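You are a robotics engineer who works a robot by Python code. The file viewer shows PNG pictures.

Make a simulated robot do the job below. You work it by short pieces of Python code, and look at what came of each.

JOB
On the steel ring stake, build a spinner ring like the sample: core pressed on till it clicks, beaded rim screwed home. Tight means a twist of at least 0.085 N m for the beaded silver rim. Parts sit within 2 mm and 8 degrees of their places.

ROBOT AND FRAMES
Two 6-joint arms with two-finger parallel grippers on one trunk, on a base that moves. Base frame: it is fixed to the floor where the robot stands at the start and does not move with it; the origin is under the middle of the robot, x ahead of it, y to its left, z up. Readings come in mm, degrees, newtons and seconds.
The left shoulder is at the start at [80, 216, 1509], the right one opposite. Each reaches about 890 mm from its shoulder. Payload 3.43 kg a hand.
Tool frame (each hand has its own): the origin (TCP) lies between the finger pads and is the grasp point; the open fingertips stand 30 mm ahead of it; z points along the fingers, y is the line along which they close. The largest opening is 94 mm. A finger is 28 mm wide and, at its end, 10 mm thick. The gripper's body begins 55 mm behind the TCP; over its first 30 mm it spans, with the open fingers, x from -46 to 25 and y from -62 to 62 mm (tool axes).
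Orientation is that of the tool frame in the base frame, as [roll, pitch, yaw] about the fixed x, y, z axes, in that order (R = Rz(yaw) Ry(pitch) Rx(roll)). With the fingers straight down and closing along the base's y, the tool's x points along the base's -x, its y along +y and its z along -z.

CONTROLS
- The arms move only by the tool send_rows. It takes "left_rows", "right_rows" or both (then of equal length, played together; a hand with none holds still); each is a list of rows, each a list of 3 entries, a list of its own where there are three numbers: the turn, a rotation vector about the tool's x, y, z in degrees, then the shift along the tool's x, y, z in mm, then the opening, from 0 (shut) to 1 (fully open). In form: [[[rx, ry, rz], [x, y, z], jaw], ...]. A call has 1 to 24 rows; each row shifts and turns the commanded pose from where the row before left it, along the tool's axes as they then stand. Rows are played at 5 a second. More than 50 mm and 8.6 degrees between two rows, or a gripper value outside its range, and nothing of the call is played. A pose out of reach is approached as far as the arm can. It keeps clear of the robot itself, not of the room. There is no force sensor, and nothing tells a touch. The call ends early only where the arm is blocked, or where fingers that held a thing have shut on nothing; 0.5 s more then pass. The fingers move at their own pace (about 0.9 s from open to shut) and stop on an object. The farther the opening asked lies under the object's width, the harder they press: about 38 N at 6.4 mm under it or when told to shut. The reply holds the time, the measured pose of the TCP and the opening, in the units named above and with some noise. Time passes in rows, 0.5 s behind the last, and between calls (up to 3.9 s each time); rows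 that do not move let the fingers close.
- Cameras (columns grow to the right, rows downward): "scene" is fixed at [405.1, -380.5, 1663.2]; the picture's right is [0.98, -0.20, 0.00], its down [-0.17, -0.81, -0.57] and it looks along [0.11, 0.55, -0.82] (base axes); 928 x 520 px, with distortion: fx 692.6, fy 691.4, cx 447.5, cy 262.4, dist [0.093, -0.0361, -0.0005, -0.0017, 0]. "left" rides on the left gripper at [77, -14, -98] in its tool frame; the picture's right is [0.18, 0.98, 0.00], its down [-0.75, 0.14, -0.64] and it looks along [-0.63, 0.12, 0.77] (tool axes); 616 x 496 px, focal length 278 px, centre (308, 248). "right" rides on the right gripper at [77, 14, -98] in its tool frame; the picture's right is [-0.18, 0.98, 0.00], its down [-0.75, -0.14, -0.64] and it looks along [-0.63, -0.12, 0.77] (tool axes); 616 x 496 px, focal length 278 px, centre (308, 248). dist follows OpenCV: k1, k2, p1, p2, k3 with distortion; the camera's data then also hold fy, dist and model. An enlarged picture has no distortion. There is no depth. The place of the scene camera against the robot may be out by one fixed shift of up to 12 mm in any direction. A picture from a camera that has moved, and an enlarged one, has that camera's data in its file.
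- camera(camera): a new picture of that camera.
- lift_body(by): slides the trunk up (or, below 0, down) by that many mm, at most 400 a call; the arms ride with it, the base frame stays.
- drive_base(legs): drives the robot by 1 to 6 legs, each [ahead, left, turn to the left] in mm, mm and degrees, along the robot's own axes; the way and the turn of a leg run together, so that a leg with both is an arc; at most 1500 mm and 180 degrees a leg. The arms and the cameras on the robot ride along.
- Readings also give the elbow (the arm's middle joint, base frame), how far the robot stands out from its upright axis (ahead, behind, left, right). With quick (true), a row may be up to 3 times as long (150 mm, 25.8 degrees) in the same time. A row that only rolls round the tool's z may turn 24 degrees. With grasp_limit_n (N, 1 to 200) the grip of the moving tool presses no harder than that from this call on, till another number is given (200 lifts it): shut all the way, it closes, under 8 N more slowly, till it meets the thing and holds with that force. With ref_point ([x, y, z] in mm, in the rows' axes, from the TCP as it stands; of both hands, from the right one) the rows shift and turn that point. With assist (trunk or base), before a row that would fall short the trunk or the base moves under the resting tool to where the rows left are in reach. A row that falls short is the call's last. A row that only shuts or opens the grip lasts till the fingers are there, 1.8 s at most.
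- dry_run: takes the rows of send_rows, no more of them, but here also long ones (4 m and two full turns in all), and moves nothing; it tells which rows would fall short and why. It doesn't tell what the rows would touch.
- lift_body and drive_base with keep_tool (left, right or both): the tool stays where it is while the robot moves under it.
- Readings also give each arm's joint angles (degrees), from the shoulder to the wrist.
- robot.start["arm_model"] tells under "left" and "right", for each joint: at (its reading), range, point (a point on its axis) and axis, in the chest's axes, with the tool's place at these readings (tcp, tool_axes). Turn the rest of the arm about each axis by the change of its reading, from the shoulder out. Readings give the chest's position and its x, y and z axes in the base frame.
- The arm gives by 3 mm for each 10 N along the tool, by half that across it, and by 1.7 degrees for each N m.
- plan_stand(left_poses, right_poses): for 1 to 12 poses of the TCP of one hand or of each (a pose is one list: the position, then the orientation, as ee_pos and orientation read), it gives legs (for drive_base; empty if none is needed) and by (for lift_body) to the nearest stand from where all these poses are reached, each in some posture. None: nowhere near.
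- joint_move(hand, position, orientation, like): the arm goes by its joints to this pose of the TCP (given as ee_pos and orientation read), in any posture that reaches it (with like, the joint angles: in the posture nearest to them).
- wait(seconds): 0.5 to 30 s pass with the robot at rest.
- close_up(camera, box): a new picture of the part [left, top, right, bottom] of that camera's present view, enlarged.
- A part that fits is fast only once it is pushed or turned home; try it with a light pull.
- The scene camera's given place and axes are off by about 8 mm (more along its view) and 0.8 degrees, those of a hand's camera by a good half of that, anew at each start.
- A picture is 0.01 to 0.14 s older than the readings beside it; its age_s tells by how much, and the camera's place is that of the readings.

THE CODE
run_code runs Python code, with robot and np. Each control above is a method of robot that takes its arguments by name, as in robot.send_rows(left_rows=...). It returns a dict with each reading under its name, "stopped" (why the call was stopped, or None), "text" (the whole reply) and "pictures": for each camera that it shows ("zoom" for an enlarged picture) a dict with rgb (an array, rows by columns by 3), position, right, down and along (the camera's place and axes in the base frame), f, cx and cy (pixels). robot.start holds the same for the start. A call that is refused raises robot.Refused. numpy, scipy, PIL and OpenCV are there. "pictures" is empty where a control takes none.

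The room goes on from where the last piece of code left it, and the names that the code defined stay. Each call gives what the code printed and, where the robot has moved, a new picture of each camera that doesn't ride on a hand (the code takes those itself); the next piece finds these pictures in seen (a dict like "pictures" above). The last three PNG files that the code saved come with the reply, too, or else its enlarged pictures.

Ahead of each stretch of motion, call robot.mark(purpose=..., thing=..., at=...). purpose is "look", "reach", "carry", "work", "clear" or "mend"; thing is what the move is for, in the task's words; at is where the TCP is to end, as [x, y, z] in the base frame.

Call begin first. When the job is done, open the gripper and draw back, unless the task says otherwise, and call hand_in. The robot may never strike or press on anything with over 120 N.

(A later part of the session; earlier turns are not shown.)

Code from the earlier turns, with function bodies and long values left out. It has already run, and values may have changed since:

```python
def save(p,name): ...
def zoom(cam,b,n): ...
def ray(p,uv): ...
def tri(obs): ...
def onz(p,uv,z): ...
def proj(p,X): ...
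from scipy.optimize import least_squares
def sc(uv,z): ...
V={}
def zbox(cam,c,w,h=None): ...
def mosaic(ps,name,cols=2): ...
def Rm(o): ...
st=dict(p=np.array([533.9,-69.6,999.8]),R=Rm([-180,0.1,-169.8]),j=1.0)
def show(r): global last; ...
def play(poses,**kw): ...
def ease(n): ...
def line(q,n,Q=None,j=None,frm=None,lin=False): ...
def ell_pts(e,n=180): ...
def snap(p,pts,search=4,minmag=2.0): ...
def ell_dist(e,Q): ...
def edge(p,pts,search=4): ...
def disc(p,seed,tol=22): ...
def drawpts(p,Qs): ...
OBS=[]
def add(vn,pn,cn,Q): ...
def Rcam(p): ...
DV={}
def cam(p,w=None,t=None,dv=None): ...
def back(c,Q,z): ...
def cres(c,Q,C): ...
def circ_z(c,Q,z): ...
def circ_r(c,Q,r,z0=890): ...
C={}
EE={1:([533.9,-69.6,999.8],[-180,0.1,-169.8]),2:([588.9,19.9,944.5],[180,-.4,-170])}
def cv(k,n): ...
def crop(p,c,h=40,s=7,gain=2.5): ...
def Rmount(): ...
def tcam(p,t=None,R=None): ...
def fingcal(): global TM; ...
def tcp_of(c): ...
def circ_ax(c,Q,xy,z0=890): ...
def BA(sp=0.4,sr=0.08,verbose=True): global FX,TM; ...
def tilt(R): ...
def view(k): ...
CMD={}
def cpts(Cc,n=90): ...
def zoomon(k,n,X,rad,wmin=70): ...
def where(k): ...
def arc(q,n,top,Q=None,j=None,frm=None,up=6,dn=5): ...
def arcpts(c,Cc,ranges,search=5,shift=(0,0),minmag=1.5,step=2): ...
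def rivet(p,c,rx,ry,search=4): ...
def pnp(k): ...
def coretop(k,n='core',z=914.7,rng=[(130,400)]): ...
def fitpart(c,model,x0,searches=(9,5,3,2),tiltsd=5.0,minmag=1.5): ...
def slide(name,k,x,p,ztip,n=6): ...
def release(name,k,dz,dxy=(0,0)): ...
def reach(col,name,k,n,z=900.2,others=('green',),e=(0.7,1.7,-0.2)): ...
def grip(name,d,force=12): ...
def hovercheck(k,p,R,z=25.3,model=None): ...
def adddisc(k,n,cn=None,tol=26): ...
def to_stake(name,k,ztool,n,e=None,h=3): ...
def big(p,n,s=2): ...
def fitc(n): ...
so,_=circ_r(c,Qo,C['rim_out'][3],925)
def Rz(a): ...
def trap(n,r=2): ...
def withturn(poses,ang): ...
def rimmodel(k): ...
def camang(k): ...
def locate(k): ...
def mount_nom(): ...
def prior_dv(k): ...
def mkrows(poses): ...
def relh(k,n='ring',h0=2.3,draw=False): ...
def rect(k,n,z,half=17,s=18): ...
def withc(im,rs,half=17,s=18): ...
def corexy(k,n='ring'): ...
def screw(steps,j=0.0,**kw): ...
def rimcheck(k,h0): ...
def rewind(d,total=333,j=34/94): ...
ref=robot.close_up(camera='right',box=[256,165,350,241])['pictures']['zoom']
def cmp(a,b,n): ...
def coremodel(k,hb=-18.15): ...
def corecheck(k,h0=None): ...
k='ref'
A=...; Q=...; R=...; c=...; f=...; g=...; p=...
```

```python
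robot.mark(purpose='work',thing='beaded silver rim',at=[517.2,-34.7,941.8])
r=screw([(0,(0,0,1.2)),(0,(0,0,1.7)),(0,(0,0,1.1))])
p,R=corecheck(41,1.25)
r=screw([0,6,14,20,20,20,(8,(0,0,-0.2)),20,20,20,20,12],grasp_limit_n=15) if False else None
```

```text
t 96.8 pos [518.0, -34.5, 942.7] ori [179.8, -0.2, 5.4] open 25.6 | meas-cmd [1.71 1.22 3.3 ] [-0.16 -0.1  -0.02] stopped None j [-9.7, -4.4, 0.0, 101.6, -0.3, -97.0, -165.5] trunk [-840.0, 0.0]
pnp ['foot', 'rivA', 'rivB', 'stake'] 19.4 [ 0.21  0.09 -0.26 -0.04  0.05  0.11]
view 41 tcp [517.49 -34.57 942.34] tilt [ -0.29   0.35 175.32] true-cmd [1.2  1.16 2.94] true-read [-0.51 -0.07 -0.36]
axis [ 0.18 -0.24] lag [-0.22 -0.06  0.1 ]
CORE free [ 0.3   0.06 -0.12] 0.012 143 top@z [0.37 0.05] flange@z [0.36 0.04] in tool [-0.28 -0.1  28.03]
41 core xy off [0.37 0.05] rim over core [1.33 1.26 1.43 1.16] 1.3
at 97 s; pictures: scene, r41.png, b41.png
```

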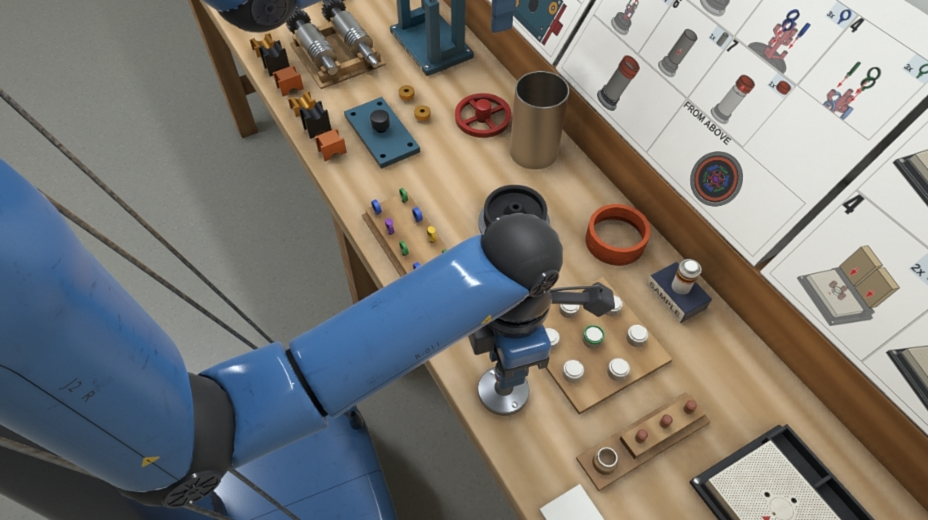

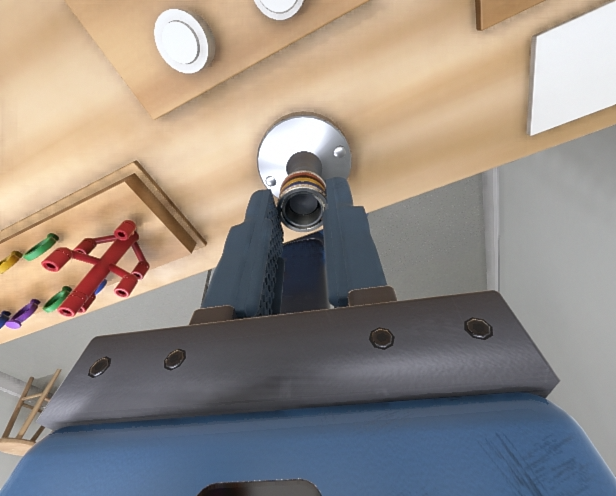

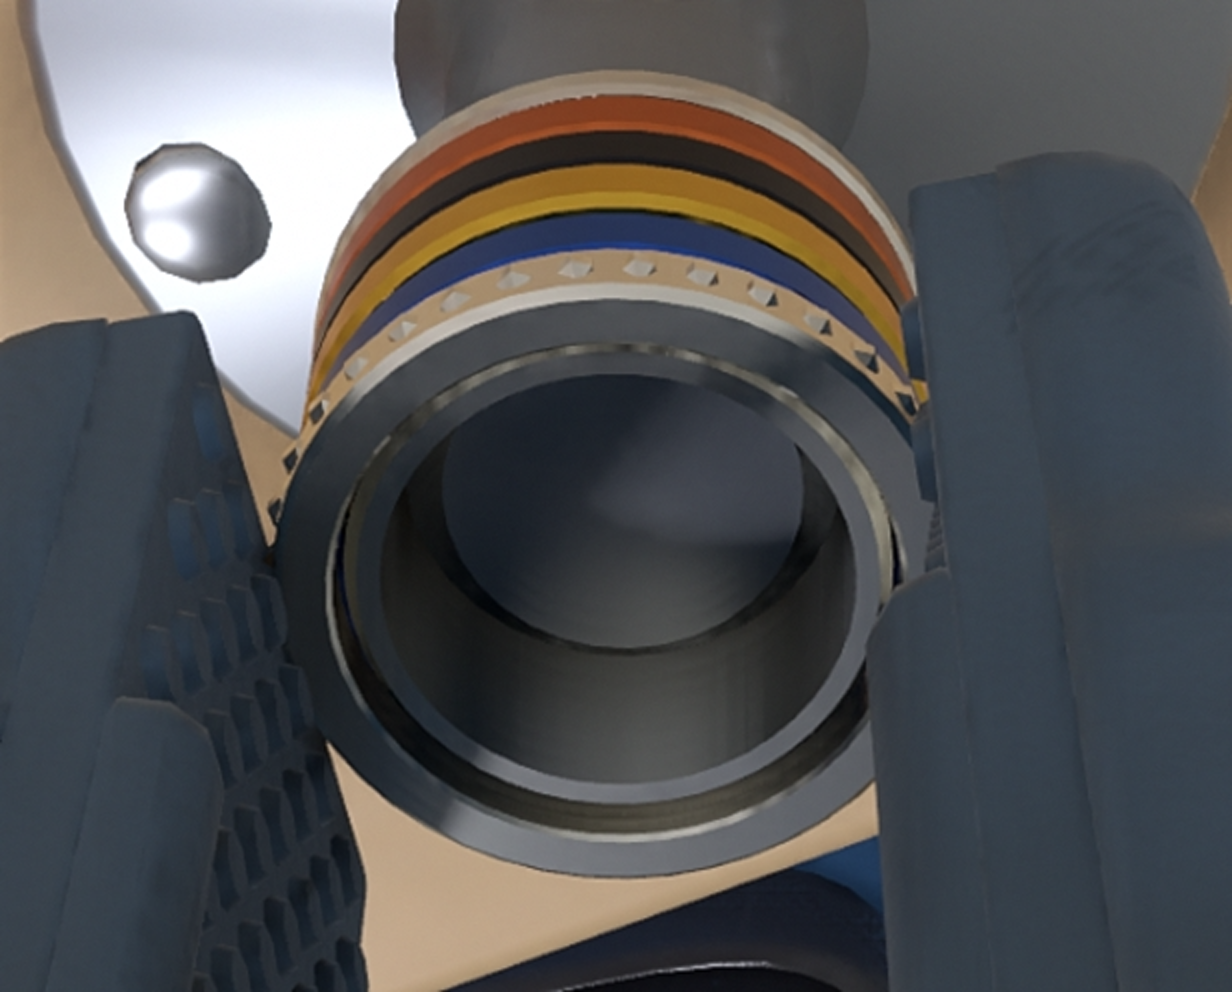

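```python
robot.mark(purpose='work',thing='beaded silver rim',at=[517.2,-34.7,941.8])
r=screw([4,12,20,20,20,20,20,20,20,14,8],grasp_limit_n=16)
p,R=corecheck(42,0.95)
cmp(V[41]['ring'],V[42]['ring'],'cmp42.png')
```

```text
t 99.4 pos [517.6, -33.7, 940.8] ori [-179.9, 0.1, -172.4] open 25.8 | meas-cmd [1.31 2.02 1.4 ] [-0.06  0.    0.18] stopped None j [-9.8, -4.2, 0.0, 101.2, -0.2, -97.0, 12.3] trunk [-840.0, 0.0]
pnp ['foot', 'rivA', 'rivB', 'stake'] 7.3 [-0.15 -0.19  0.1  -0.04  0.02  0.  ]
view 42 tcp [517.08 -34.36 941.18] tilt [-0.19 -0.09 -2.58] true-cmd [0.79 1.36 1.78] true-read [-0.52 -0.66  0.38]
axis [ 0.09 -0.19] lag [-0.17  0.02  0.2 ]
CORE free [ 0.51  0.12 -0.37] 0.012 143 top@z [0.28 0.16] flange@z [0.29 0.16] in tool [-0.36 -0.15 27.12]
42 core xy off [0.28 0.14] rim over core [1.05 0.88 0.87 0.86] 0.92
at 99 s; pictures: scene, r42.png, b42.png, cmp42.png
```

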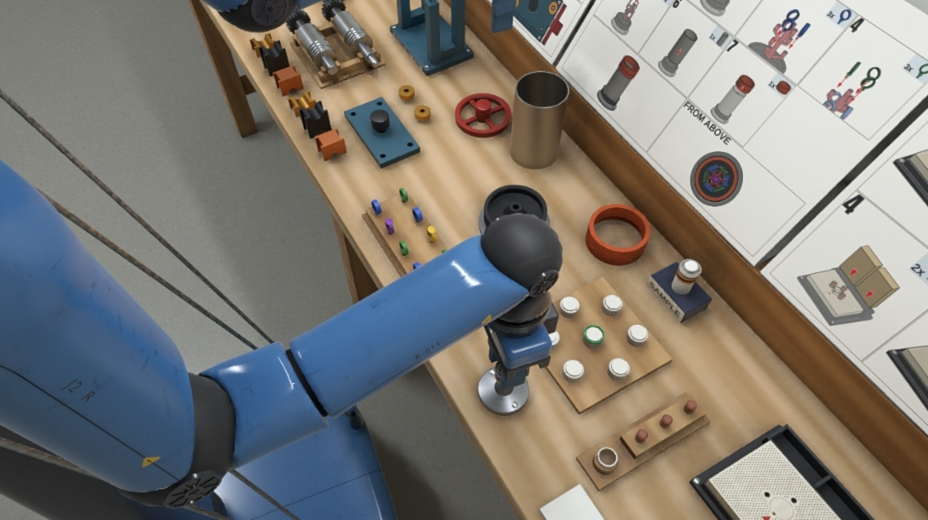

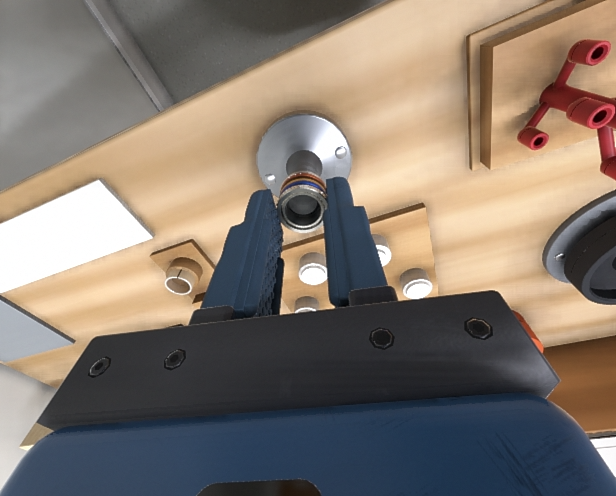

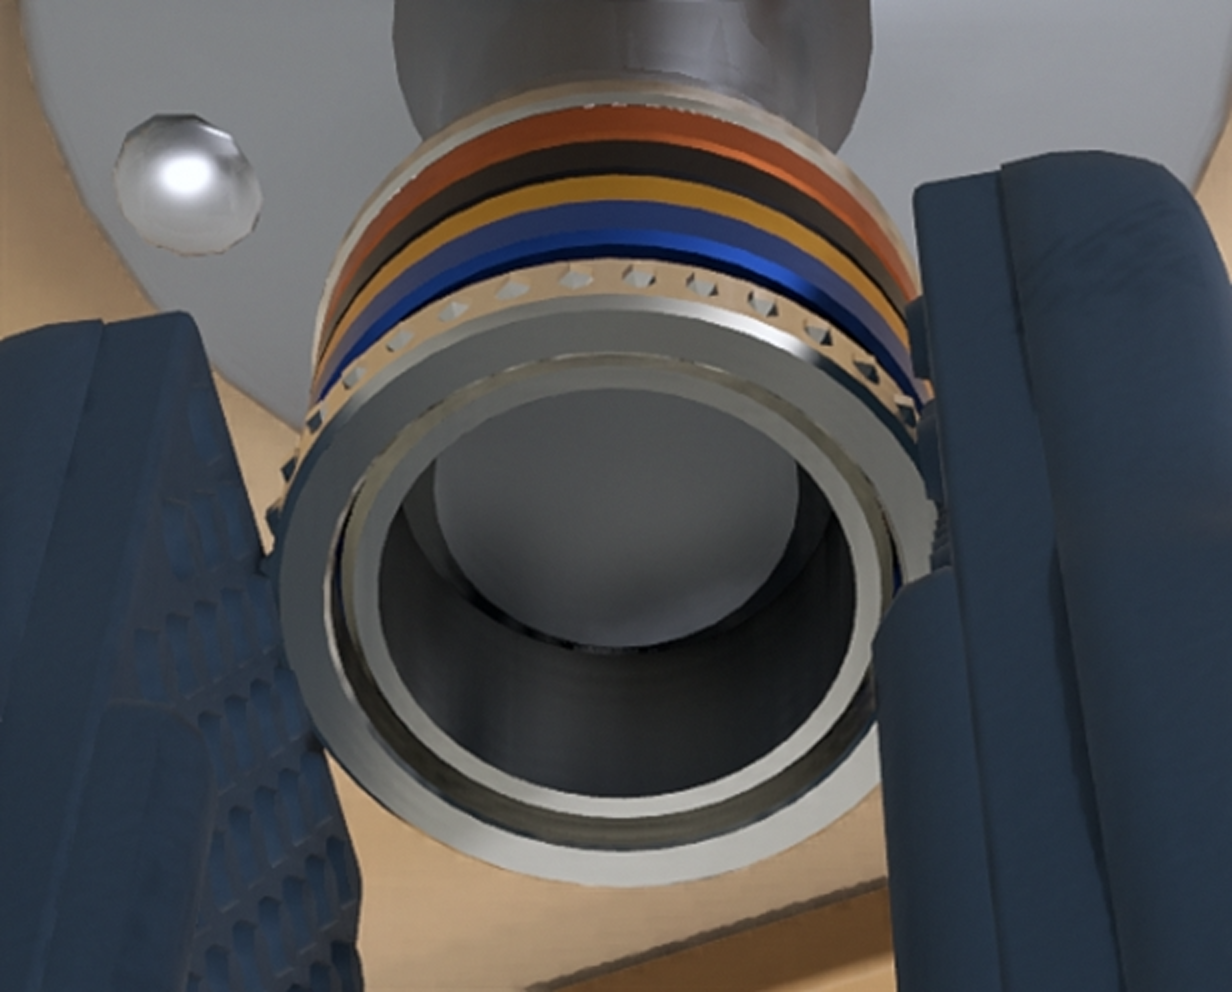

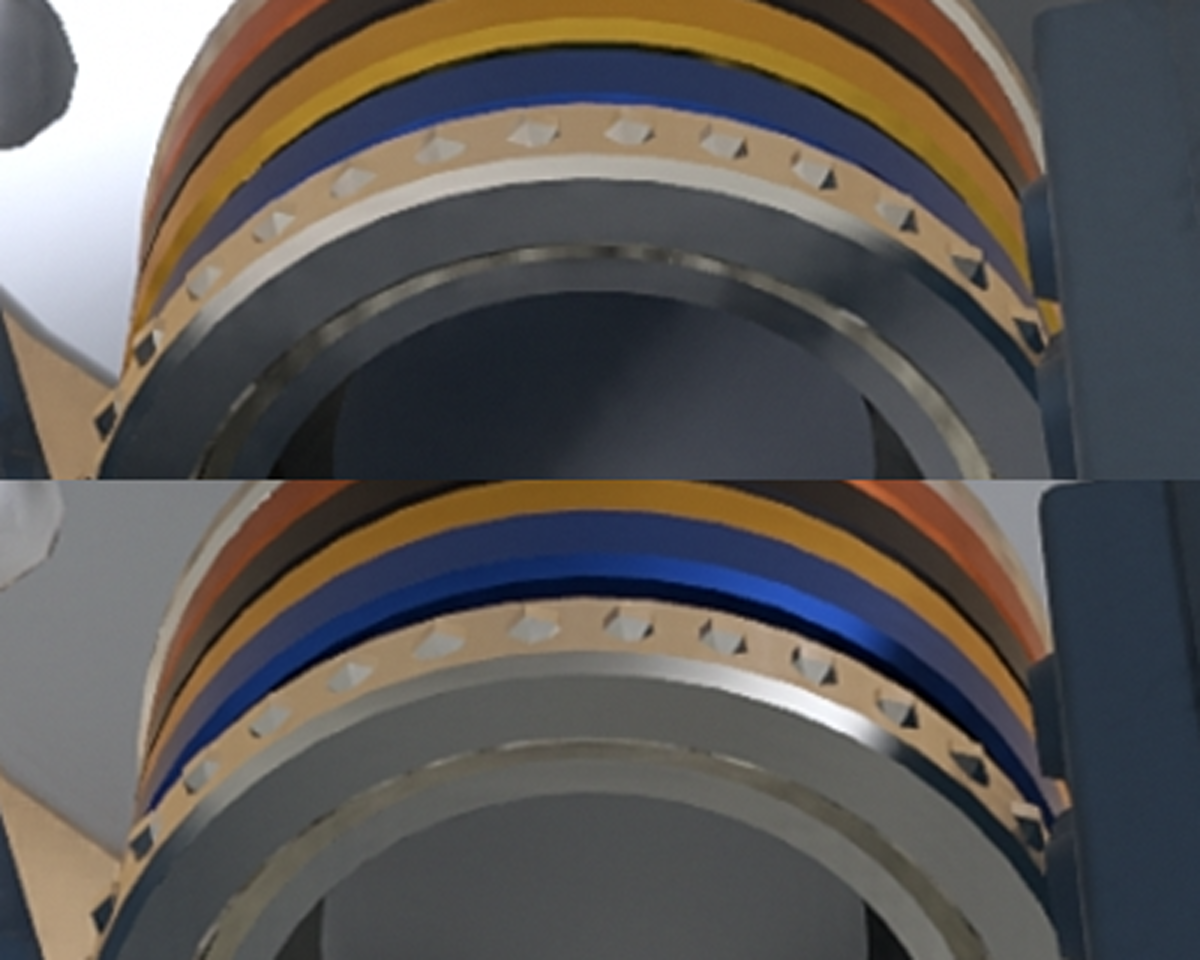

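```python
robot.mark(purpose='reach',thing='beaded silver rim',at=[517.4,-34.6,942.6])
r=rewind((0.1,0,3.9),total=178)
p,R=corecheck(43,0.92)
```

```text
t 102.4 pos [517.4, -34.0, 942.3] ori [179.9, 0.2, 5.4] open 33.2 | meas-cmd [ 1.01  1.72 -1.  ] [-0.1   0.3  -0.02] stopped None j [-9.6, -4.2, 0.0, 101.4, -0.1, -97.4, -165.7] trunk [-840.0, 0.0]
pnp ['foot', 'rivA', 'rivB', 'stake'] 22.5 [ 0.67 -0.11  0.12 -0.09  0.03  0.11]
view 43 tcp [518.01 -34.68 942.3 ] tilt [  0.33   0.27 175.35] true-cmd [ 1.62  1.04 -1.  ] true-read [ 0.61 -0.68  0.  ]
axis [-0.22 -0.17] lag [-0.14  0.34  0.13]
CORE free [ 0.38  0.13 -0.  ] 0.013 138 top@z [0.38 0.12] flange@z [0.37 0.14] in tool [-0.5  -0.26 27.88]
43 core xy off [0.38 0.13] rim over core [1.02 0.94 1.13 0.86] 0.99
at 102 s; pictures: scene, r43.png, b43.png
```

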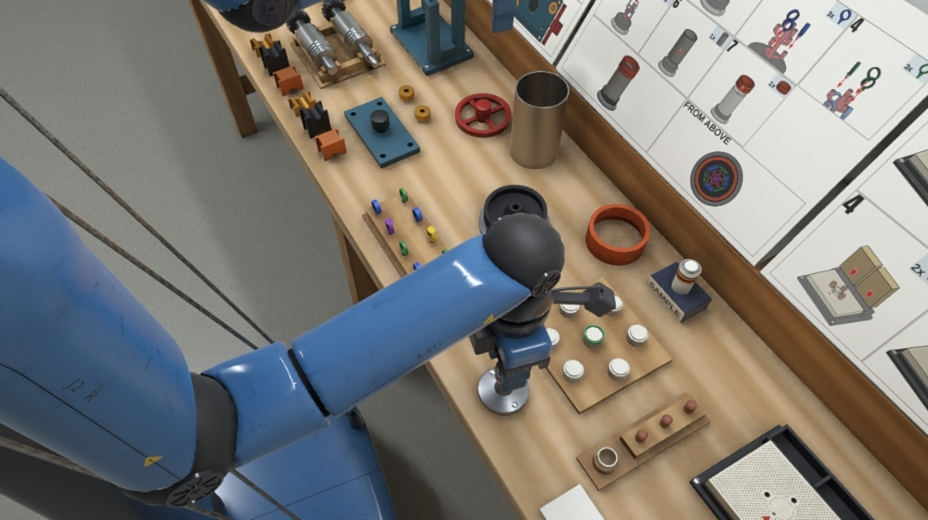

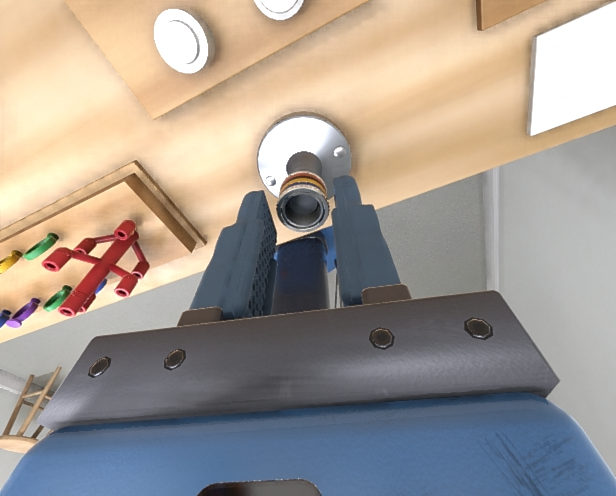

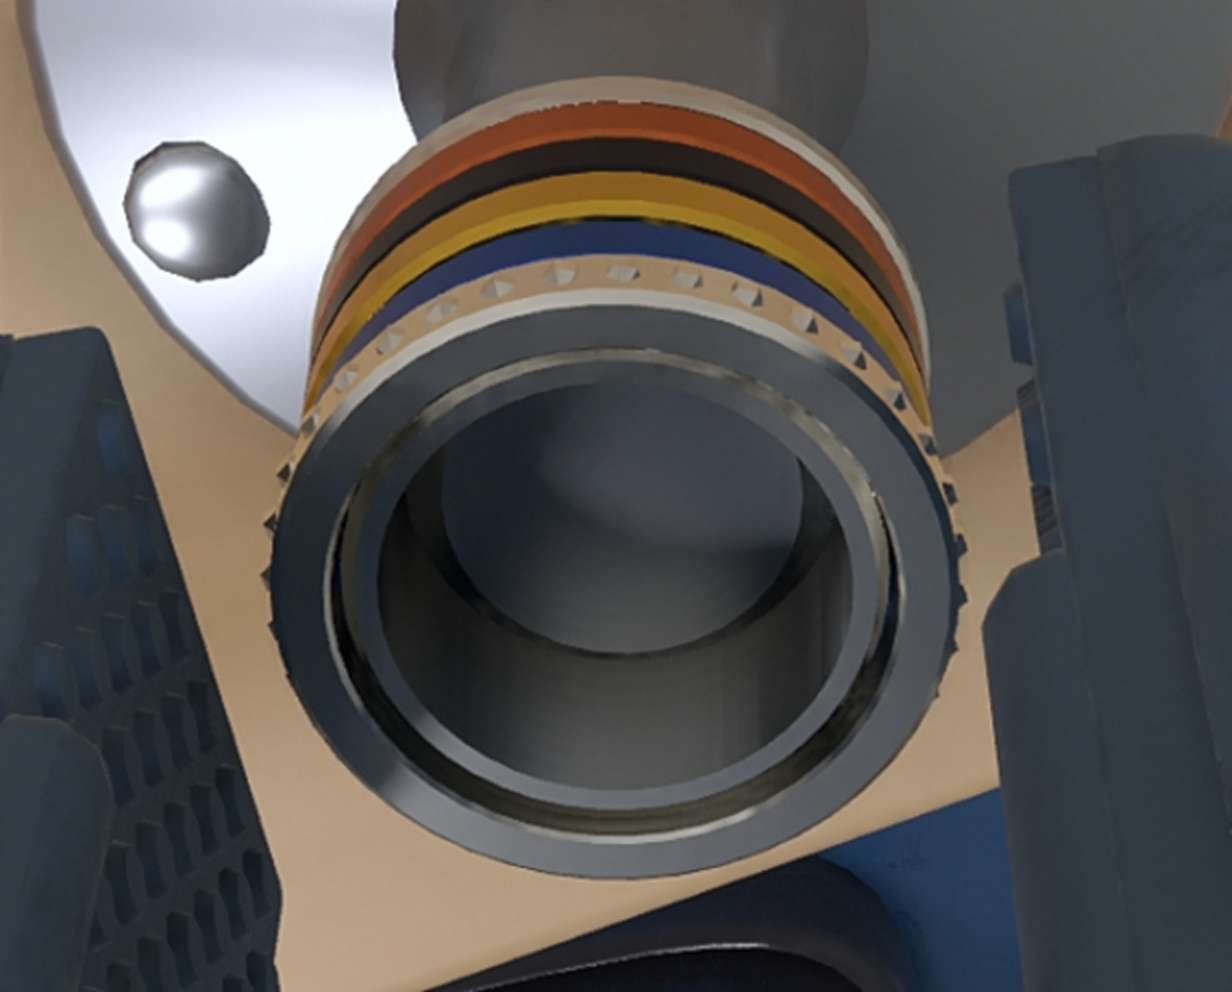

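```python
robot.mark(purpose='reach',thing='beaded silver rim',at=[517.6,-34.6,942.3])
r=screw([(0,(-0.3,0.05,-0.3))],grasp_limit_n=6)
ref=robot.close_up(camera='right',box=[256,165,350,241])['pictures']['zoom']
robot.mark(purpose='work',thing='beaded silver rim',at=[517.3,-34.6,941.7])
r=screw([(0,(0,0,-1.4)),(5,(0,0,-0.7)),13,20,20,20,20,20,20,20,13,7],grasp_limit_n=15)
p,R=corecheck(44,0.6)
cmp(ref,V[44]['ring'],'cmp44.png')
```

```text
t 104.1 pos [516.7, -33.7, 941.3] ori [179.9, 0.2, 5.3] open 26.5 | meas-cmd [ 0.61  1.97 -1.7 ] [-0.1   0.3  -0.12] stopped None j [-9.7, -4.2, 0.0, 101.4, -0.1, -97.4, -165.5] trunk [-840.0, 0.0]
t 106.9 pos [516.7, -33.5, 940.8] ori [-179.7, 0.2, -172.8] open 26.1 | meas-cmd [ 0.61  2.17 -0.1 ] [-0.25 -0.12 -0.22] stopped None j [-9.9, -4.4, 0.0, 101.5, -0.3, -97.0, 12.9] trunk [-840.0, 0.0]
pnp ['foot', 'rivA', 'rivB', 'stake'] 10.1 [-0.08 -0.51  0.17  0.05  0.03 -0.01]
view 44 tcp [516.67 -33.96 941.76] tilt [-0.24 -0.21 -3.02] true-cmd [0.58 1.72 0.86] true-read [-0.03 -0.46  0.96]
axis [ 0.2  -0.25] lag [-0.22 -0.09 -0.24]
CORE free [-0.45  0.45  0.08] 0.015 143 top@z [-0.4   0.44] flange@z [-0.38  0.44] in tool [ 0.24 -0.12 27.25]
44 core xy off [-0.4   0.44] rim over core [0.62 0.63 0.59 0.53] 0.59
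at 107 s; pictures: scene, r44.png, b44.png, cmp44.png
```

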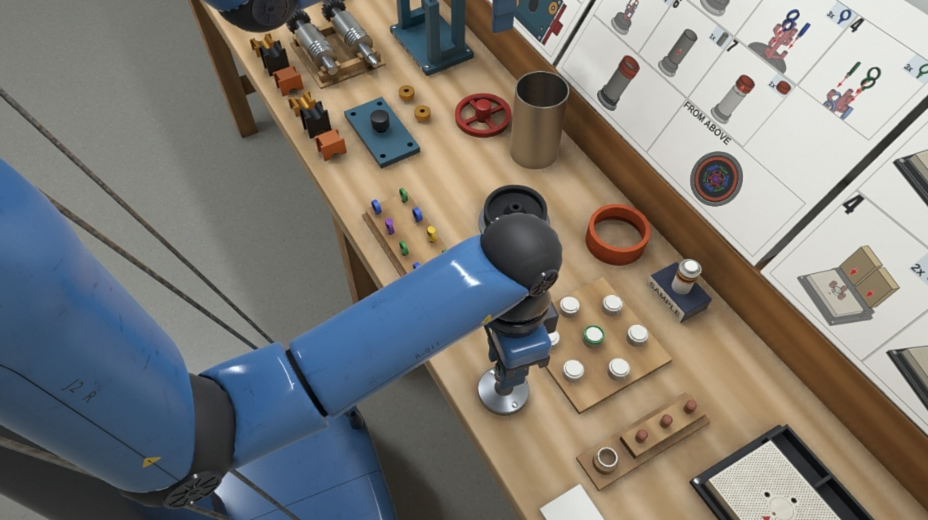

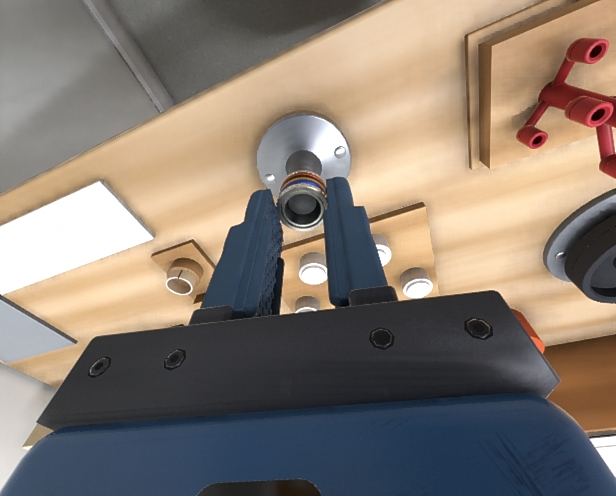

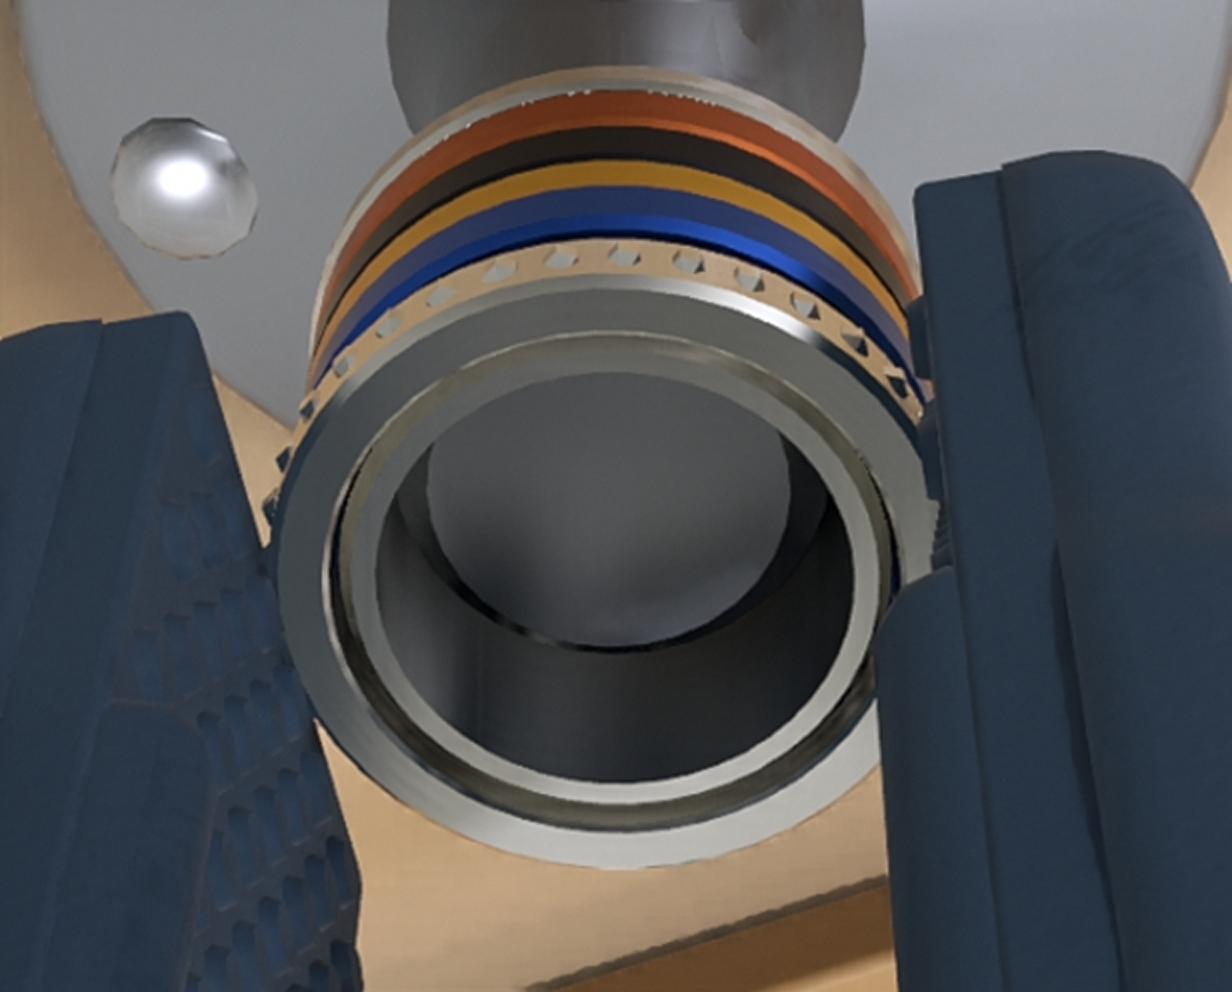

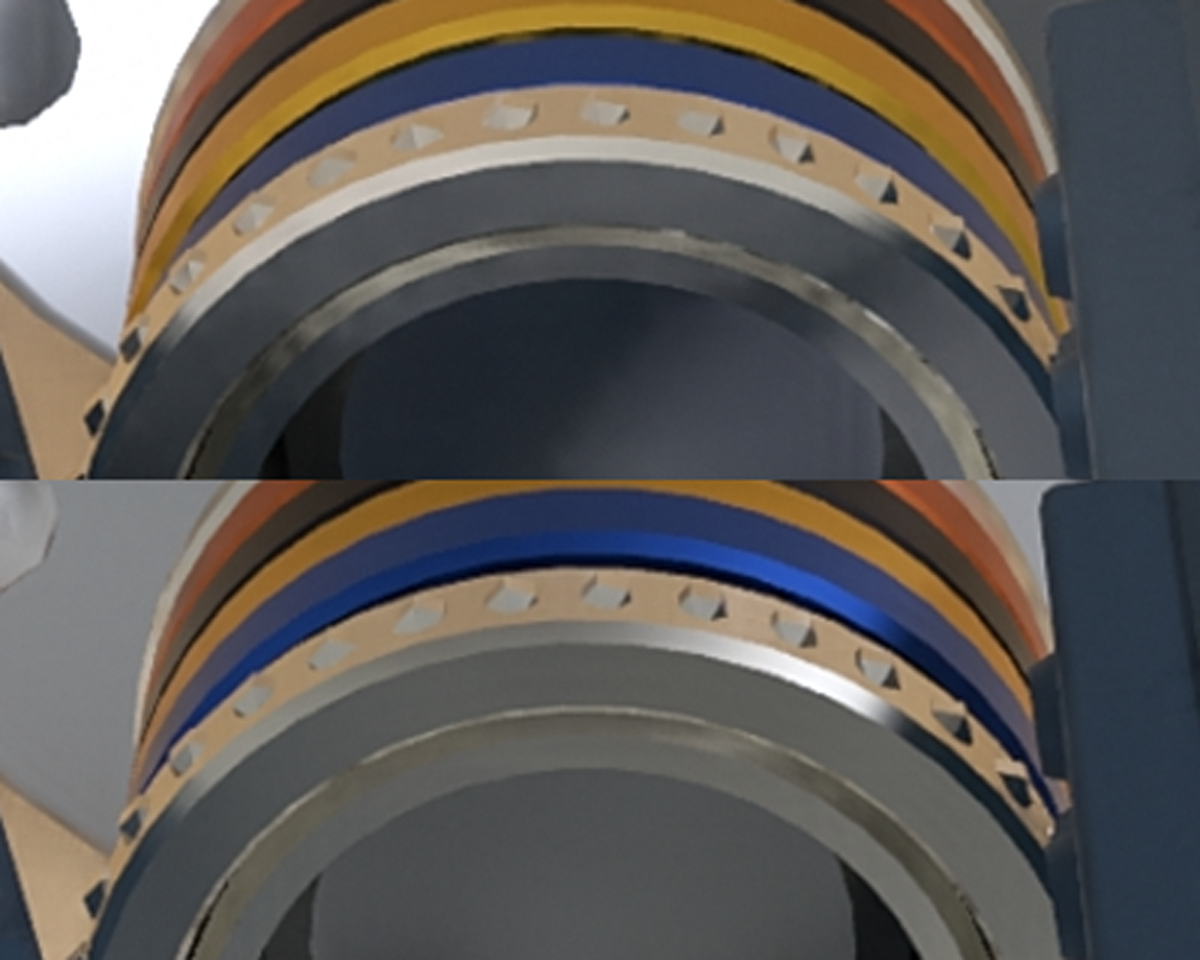

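```python
robot.mark(purpose='work',thing='beaded silver rim',at=[517.1,-34.6,941.4])
r=screw([(6,(0.15,-0.3,-0.6)),14,20,20,20,20,20,16,12,7])
p,R=corecheck(45,0.35)
cmp(V[44]['ring'],V[45]['ring'],'cmp45.png')
```

```text
t 109.2 pos [515.6, -34.2, 941.4] ori [180.0, 0.1, 32.3] open 26.1 | meas-cmd [-0.64  1.77  1.1 ] [-0.03  0.2  -0.12] stopped None j [-9.5, -4.5, 0.0, 101.4, 0.0, -97.0, 167.3] trunk [-840.0, 0.0]
pnp ['foot', 'rivB', 'stake'] 7.7 [ 0.63 -0.16 -0.2   0.01 -0.05  0.05]
view 45 tcp [516.76 -34.55 941.28] tilt [  -0.02   -0.04 -157.81] true-cmd [0.52 1.43 0.98] true-read [ 1.16 -0.35 -0.12]
axis [-0.01 -0.03] lag [-0.01  0.12 -0.02]
CORE free [-0.12  0.32 -0.  ] 0.014 143 top@z [-0.12  0.32] flange@z [-0.1   0.32] in tool [ 0.2  -0.11 26.86]
45 core xy off [-0.12  0.32] rim over core [0.37 0.32 0.42 0.08] 0.3
at 109 s; pictures: scene, r45.png, b45.png, cmp45.png
```

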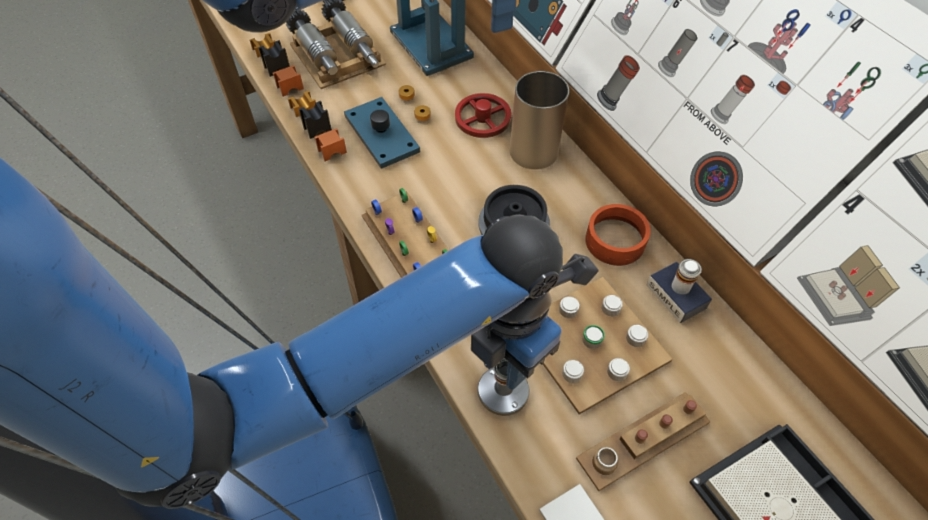

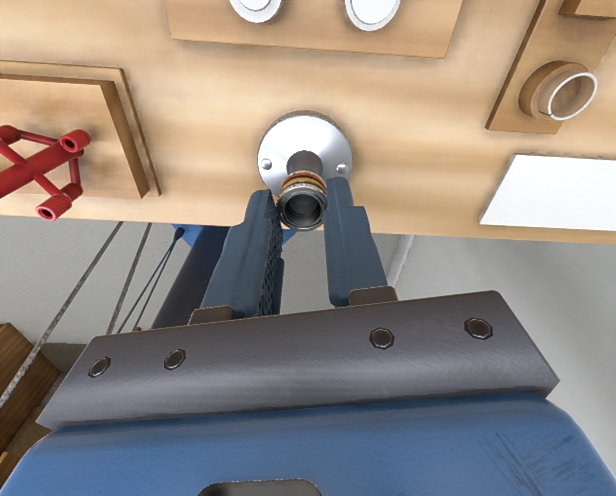

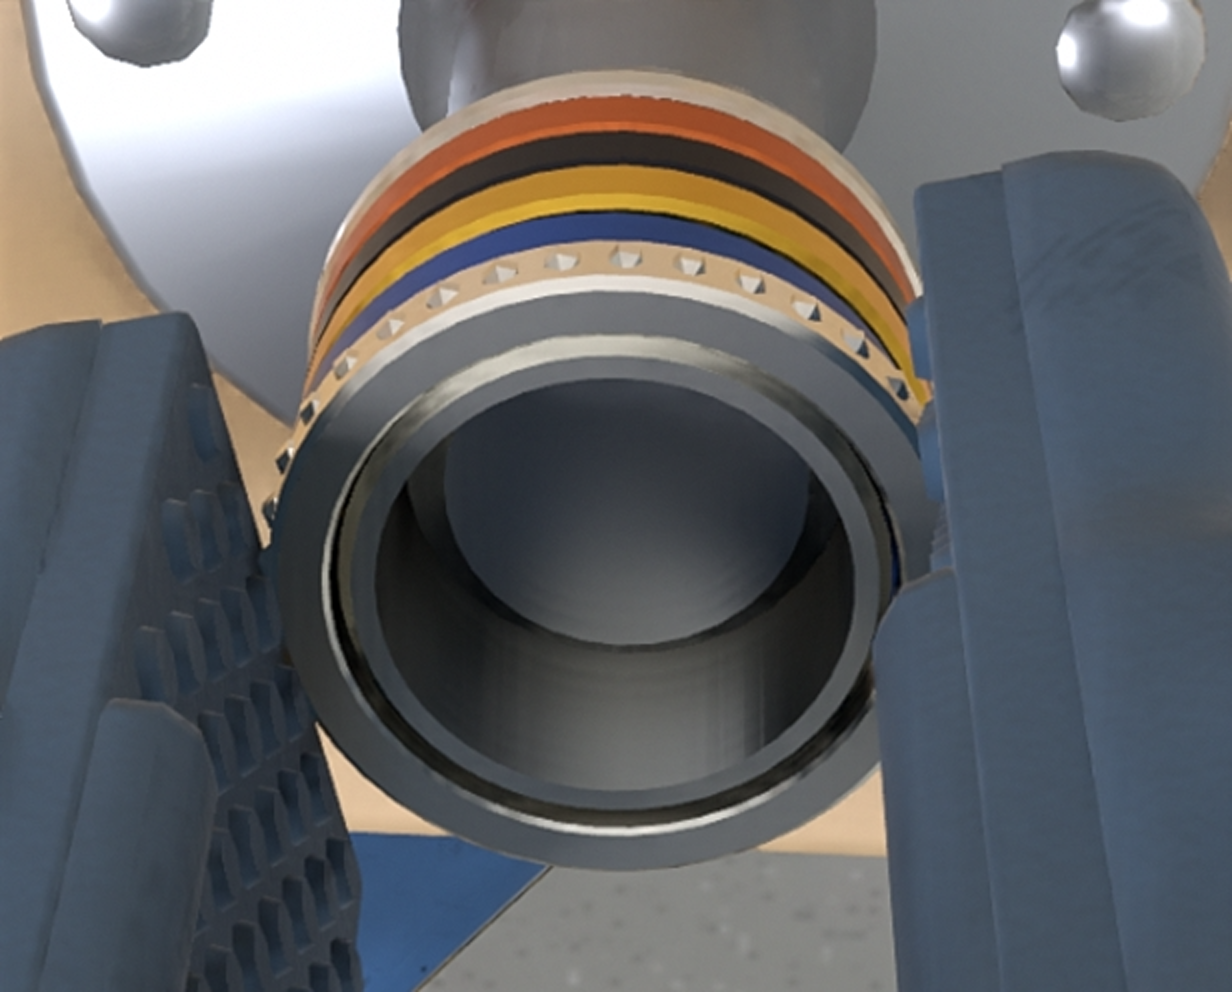

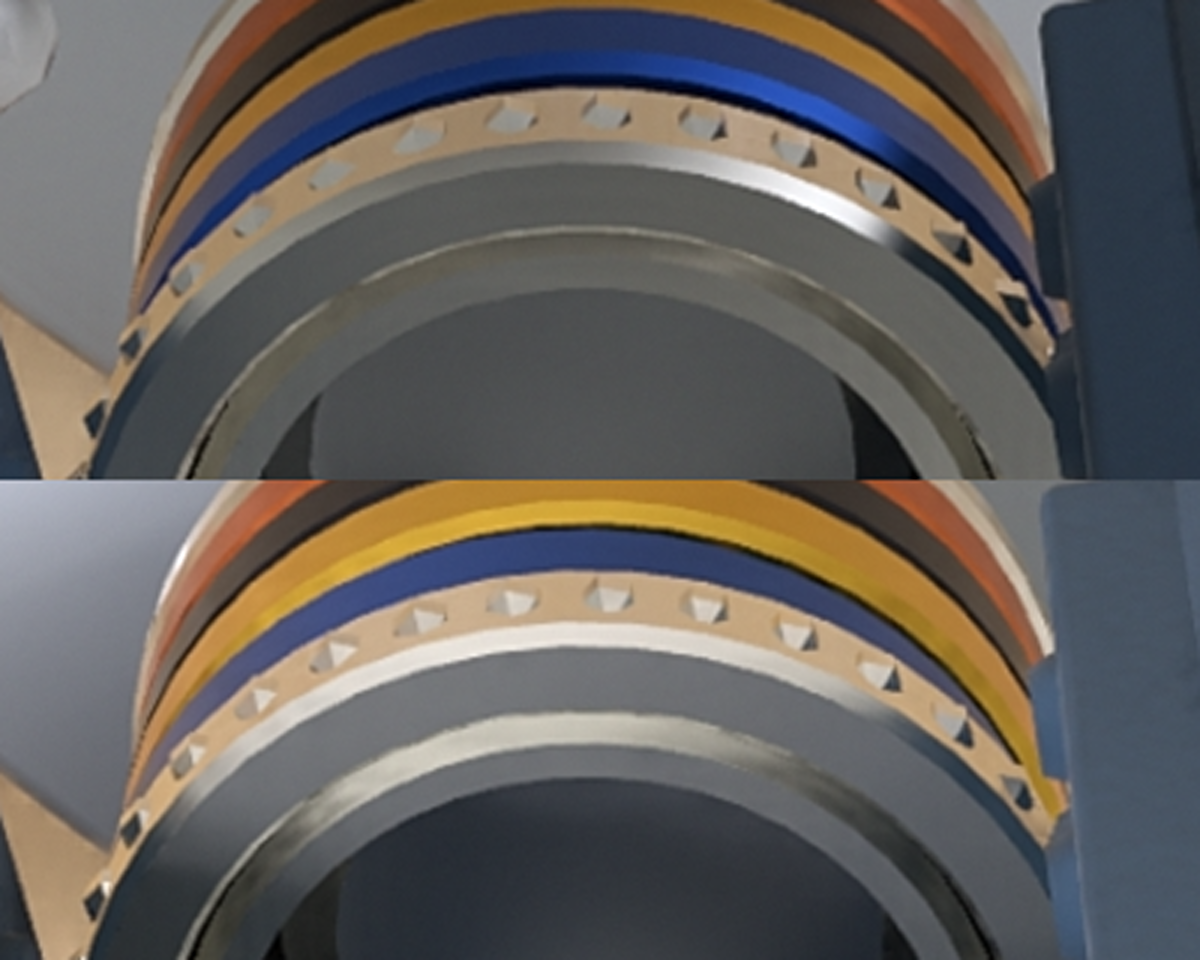

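```python
c=cv('S','samp3');g=np.r_[so[:2],so[2]-0.3,9.34]
Q=arcpts(c,g,[(160,340)],3);print('sample core inner',circ_ax(c,Q,so,so[2])[0]-[so[2],0],least_squares(lambda a:cres(c,Q,[so[0],so[1],so[2]-a[0],9.34]),[0.3]).x)
robot.mark(purpose='work',thing='ring core',at=[516.8,-34.6,941.5])
r=screw([(0,(0,0,1.3)),(0,(0,0,1.0)),(0,(0,0,0.6))])
p,R=corecheck(46)
```

```text
sample core inner [-0.21280345  9.35      ] [0.22690634]
t 109.9 pos [516.1, -34.4, 941.6] ori [180.0, 0.1, 32.2] open 26.1 | meas-cmd [-0.14  1.57 -1.6 ] [-0.03  0.2  -0.22] stopped None j [-9.7, -4.5, 0.0, 101.7, 0.0, -97.2, 167.5] trunk [-840.0, 0.0]
pnp ['foot', 'rivB', 'stake'] 5.8 [-0.01 -0.44  0.4  -0.04 -0.02  0.03]
view 46 tcp [516.94 -34.55 942.46] tilt [  -0.05   -0.12 -157.92] true-cmd [ 0.7   1.42 -0.74] true-read [ 0.84 -0.15  0.86]
axis [-0.02 -0.09] lag [-0.07  0.13 -0.13]
CORE free [0.04 0.27 1.14] 0.014 142 top@z [-0.64  0.13] flange@z [-0.4   0.12] in tool [ 0.19 -0.11 26.9 ]
at 110 s; pictures: scene, r46.png, b46.png
```

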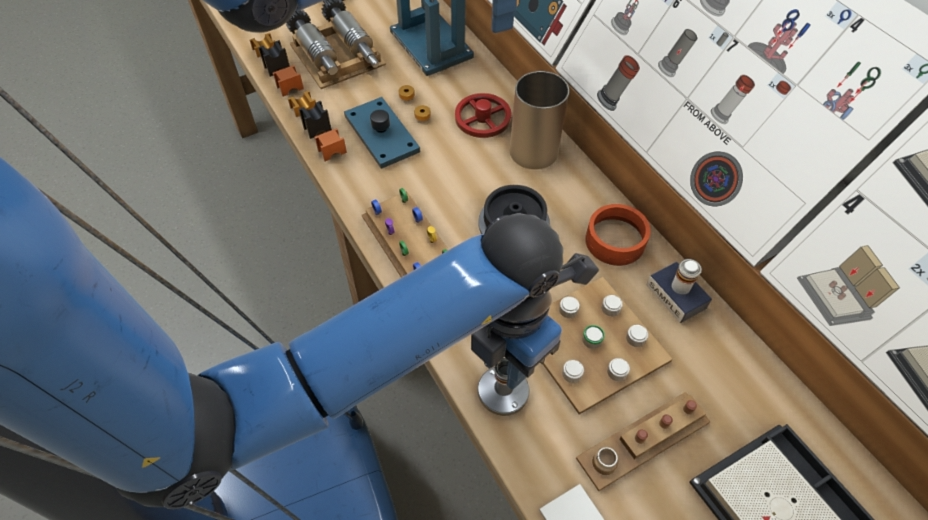

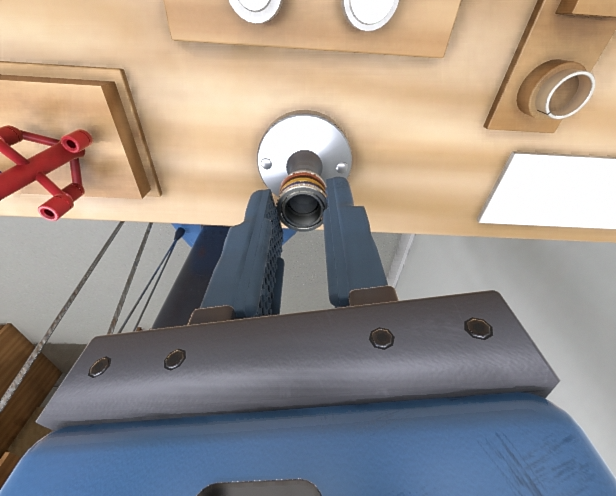

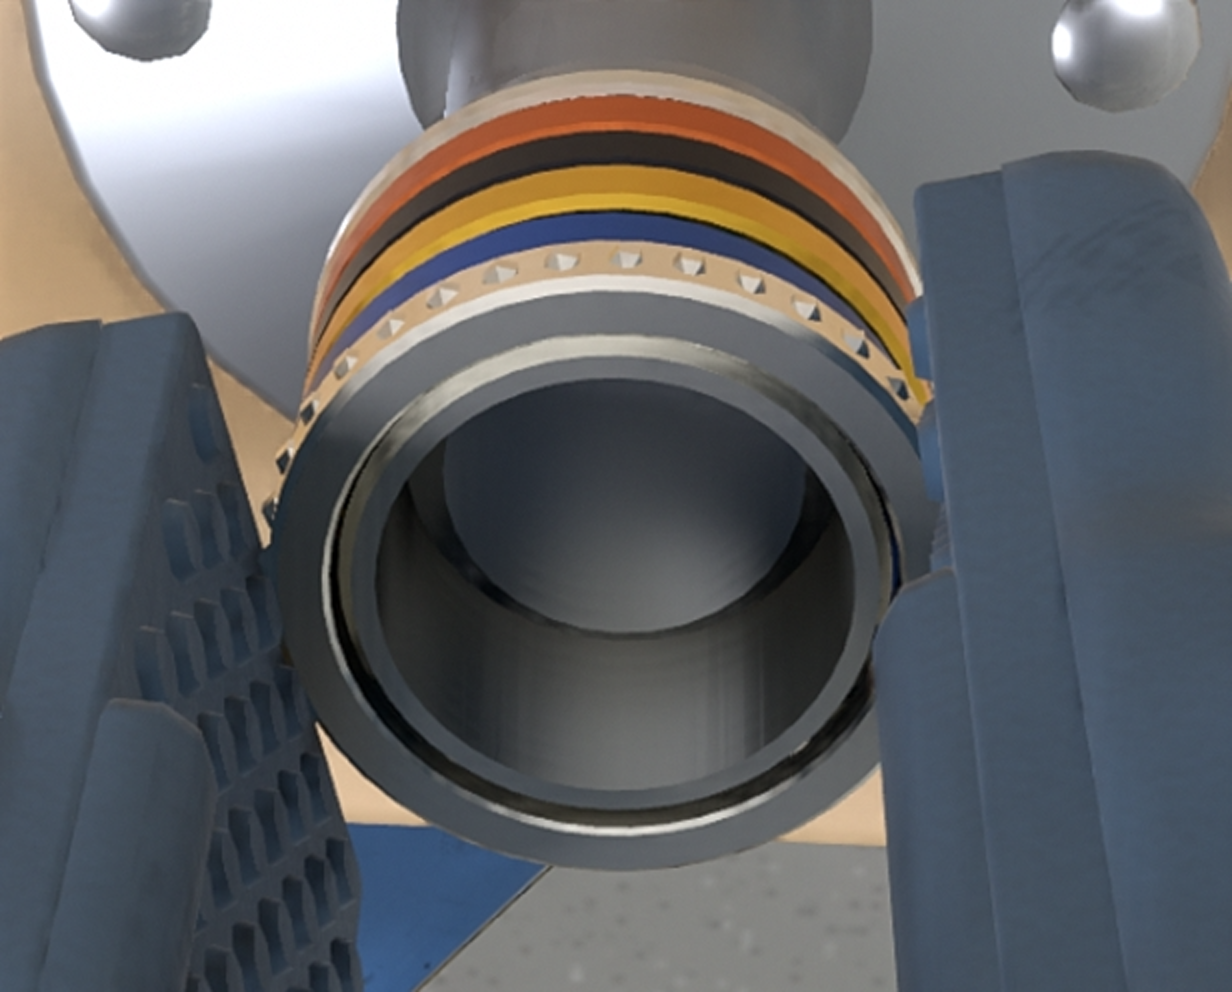

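```python
robot.mark(purpose='mend',thing='ring core',at=[517.1,-34.6,944])
p0,Rk=st['p'].copy(),st['R'].copy()
up=line(p0+[0,0,28],9);dn=line([516.2,-35.9,944.3],10,frm=up[-1])
ps=withturn(up+dn,-140)
r=play(ps,grasp_limit_n=32)
view(47);im=locate(47);p,R=pnp(47);V[47]['ring']=robot.close_up(camera='right',box=[256,165,350,241])['pictures']['zoom']
A=camang(47);add(47,'ring','stake',arcpts(cv(47,'ring'),C['stake'],[(A-95,A+95)],5));p,R=pnp(47)
print('core by grasp',(p+R@[0.2,-0.11,26.88]-C['coreS'][:3]).round(2),'axis',np.degrees(R[:2,2]).round(2))
x,e,im1=fitpart(cv(47,'ring'),coremodel(47)[::2],[*(p+R@[0.2,-0.11,26.88]),0,0],(4,2),1);print((x[:3]-C['coreS'][:3]).round(2),x[3:].round(2))
big(V[47]['ring'],'b47.png')
```

```text
t 114.1 pos [515.9, -35.3, 944.6] ori [179.9, 0.0, 172.6] open 25.9 | meas-cmd [-0.3  0.6  0.3] [0.12 0.1  0.18] stopped None j [-9.5, -4.3, 0.0, 101.7, 0.1, -97.5, 27.1] trunk [-840.0, 0.0]
pnp ['foot', 'rivA', 'rivB'] 18.6 [ 0.5   0.42 -0.71  0.04 -0.01 -0.02]
view 47 tcp [517.41 -34.81 943.36] tilt [  0.12   0.02 -17.63] true-cmd [ 1.21  1.09 -0.94] true-read [ 1.51  0.49 -1.24]
pnp ['foot', 'rivA', 'rivB', 'stake'] 20.3 [ 0.53  0.45 -0.34  0.05  0.04 -0.02]
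view 47 tcp [517.37 -34.78 943.68] tilt [  0.12   0.07 -17.63] true-cmd [ 1.17  1.12 -0.62] true-read [ 1.47  0.52 -0.92]
core by grasp [ 0.15 -0.13  2.37] axis [-0.05  0.12]
[ 0.17 -0.13  2.31] [0.04 0.16]
at 114 s; pictures: scene, r47.png, b47.png
```

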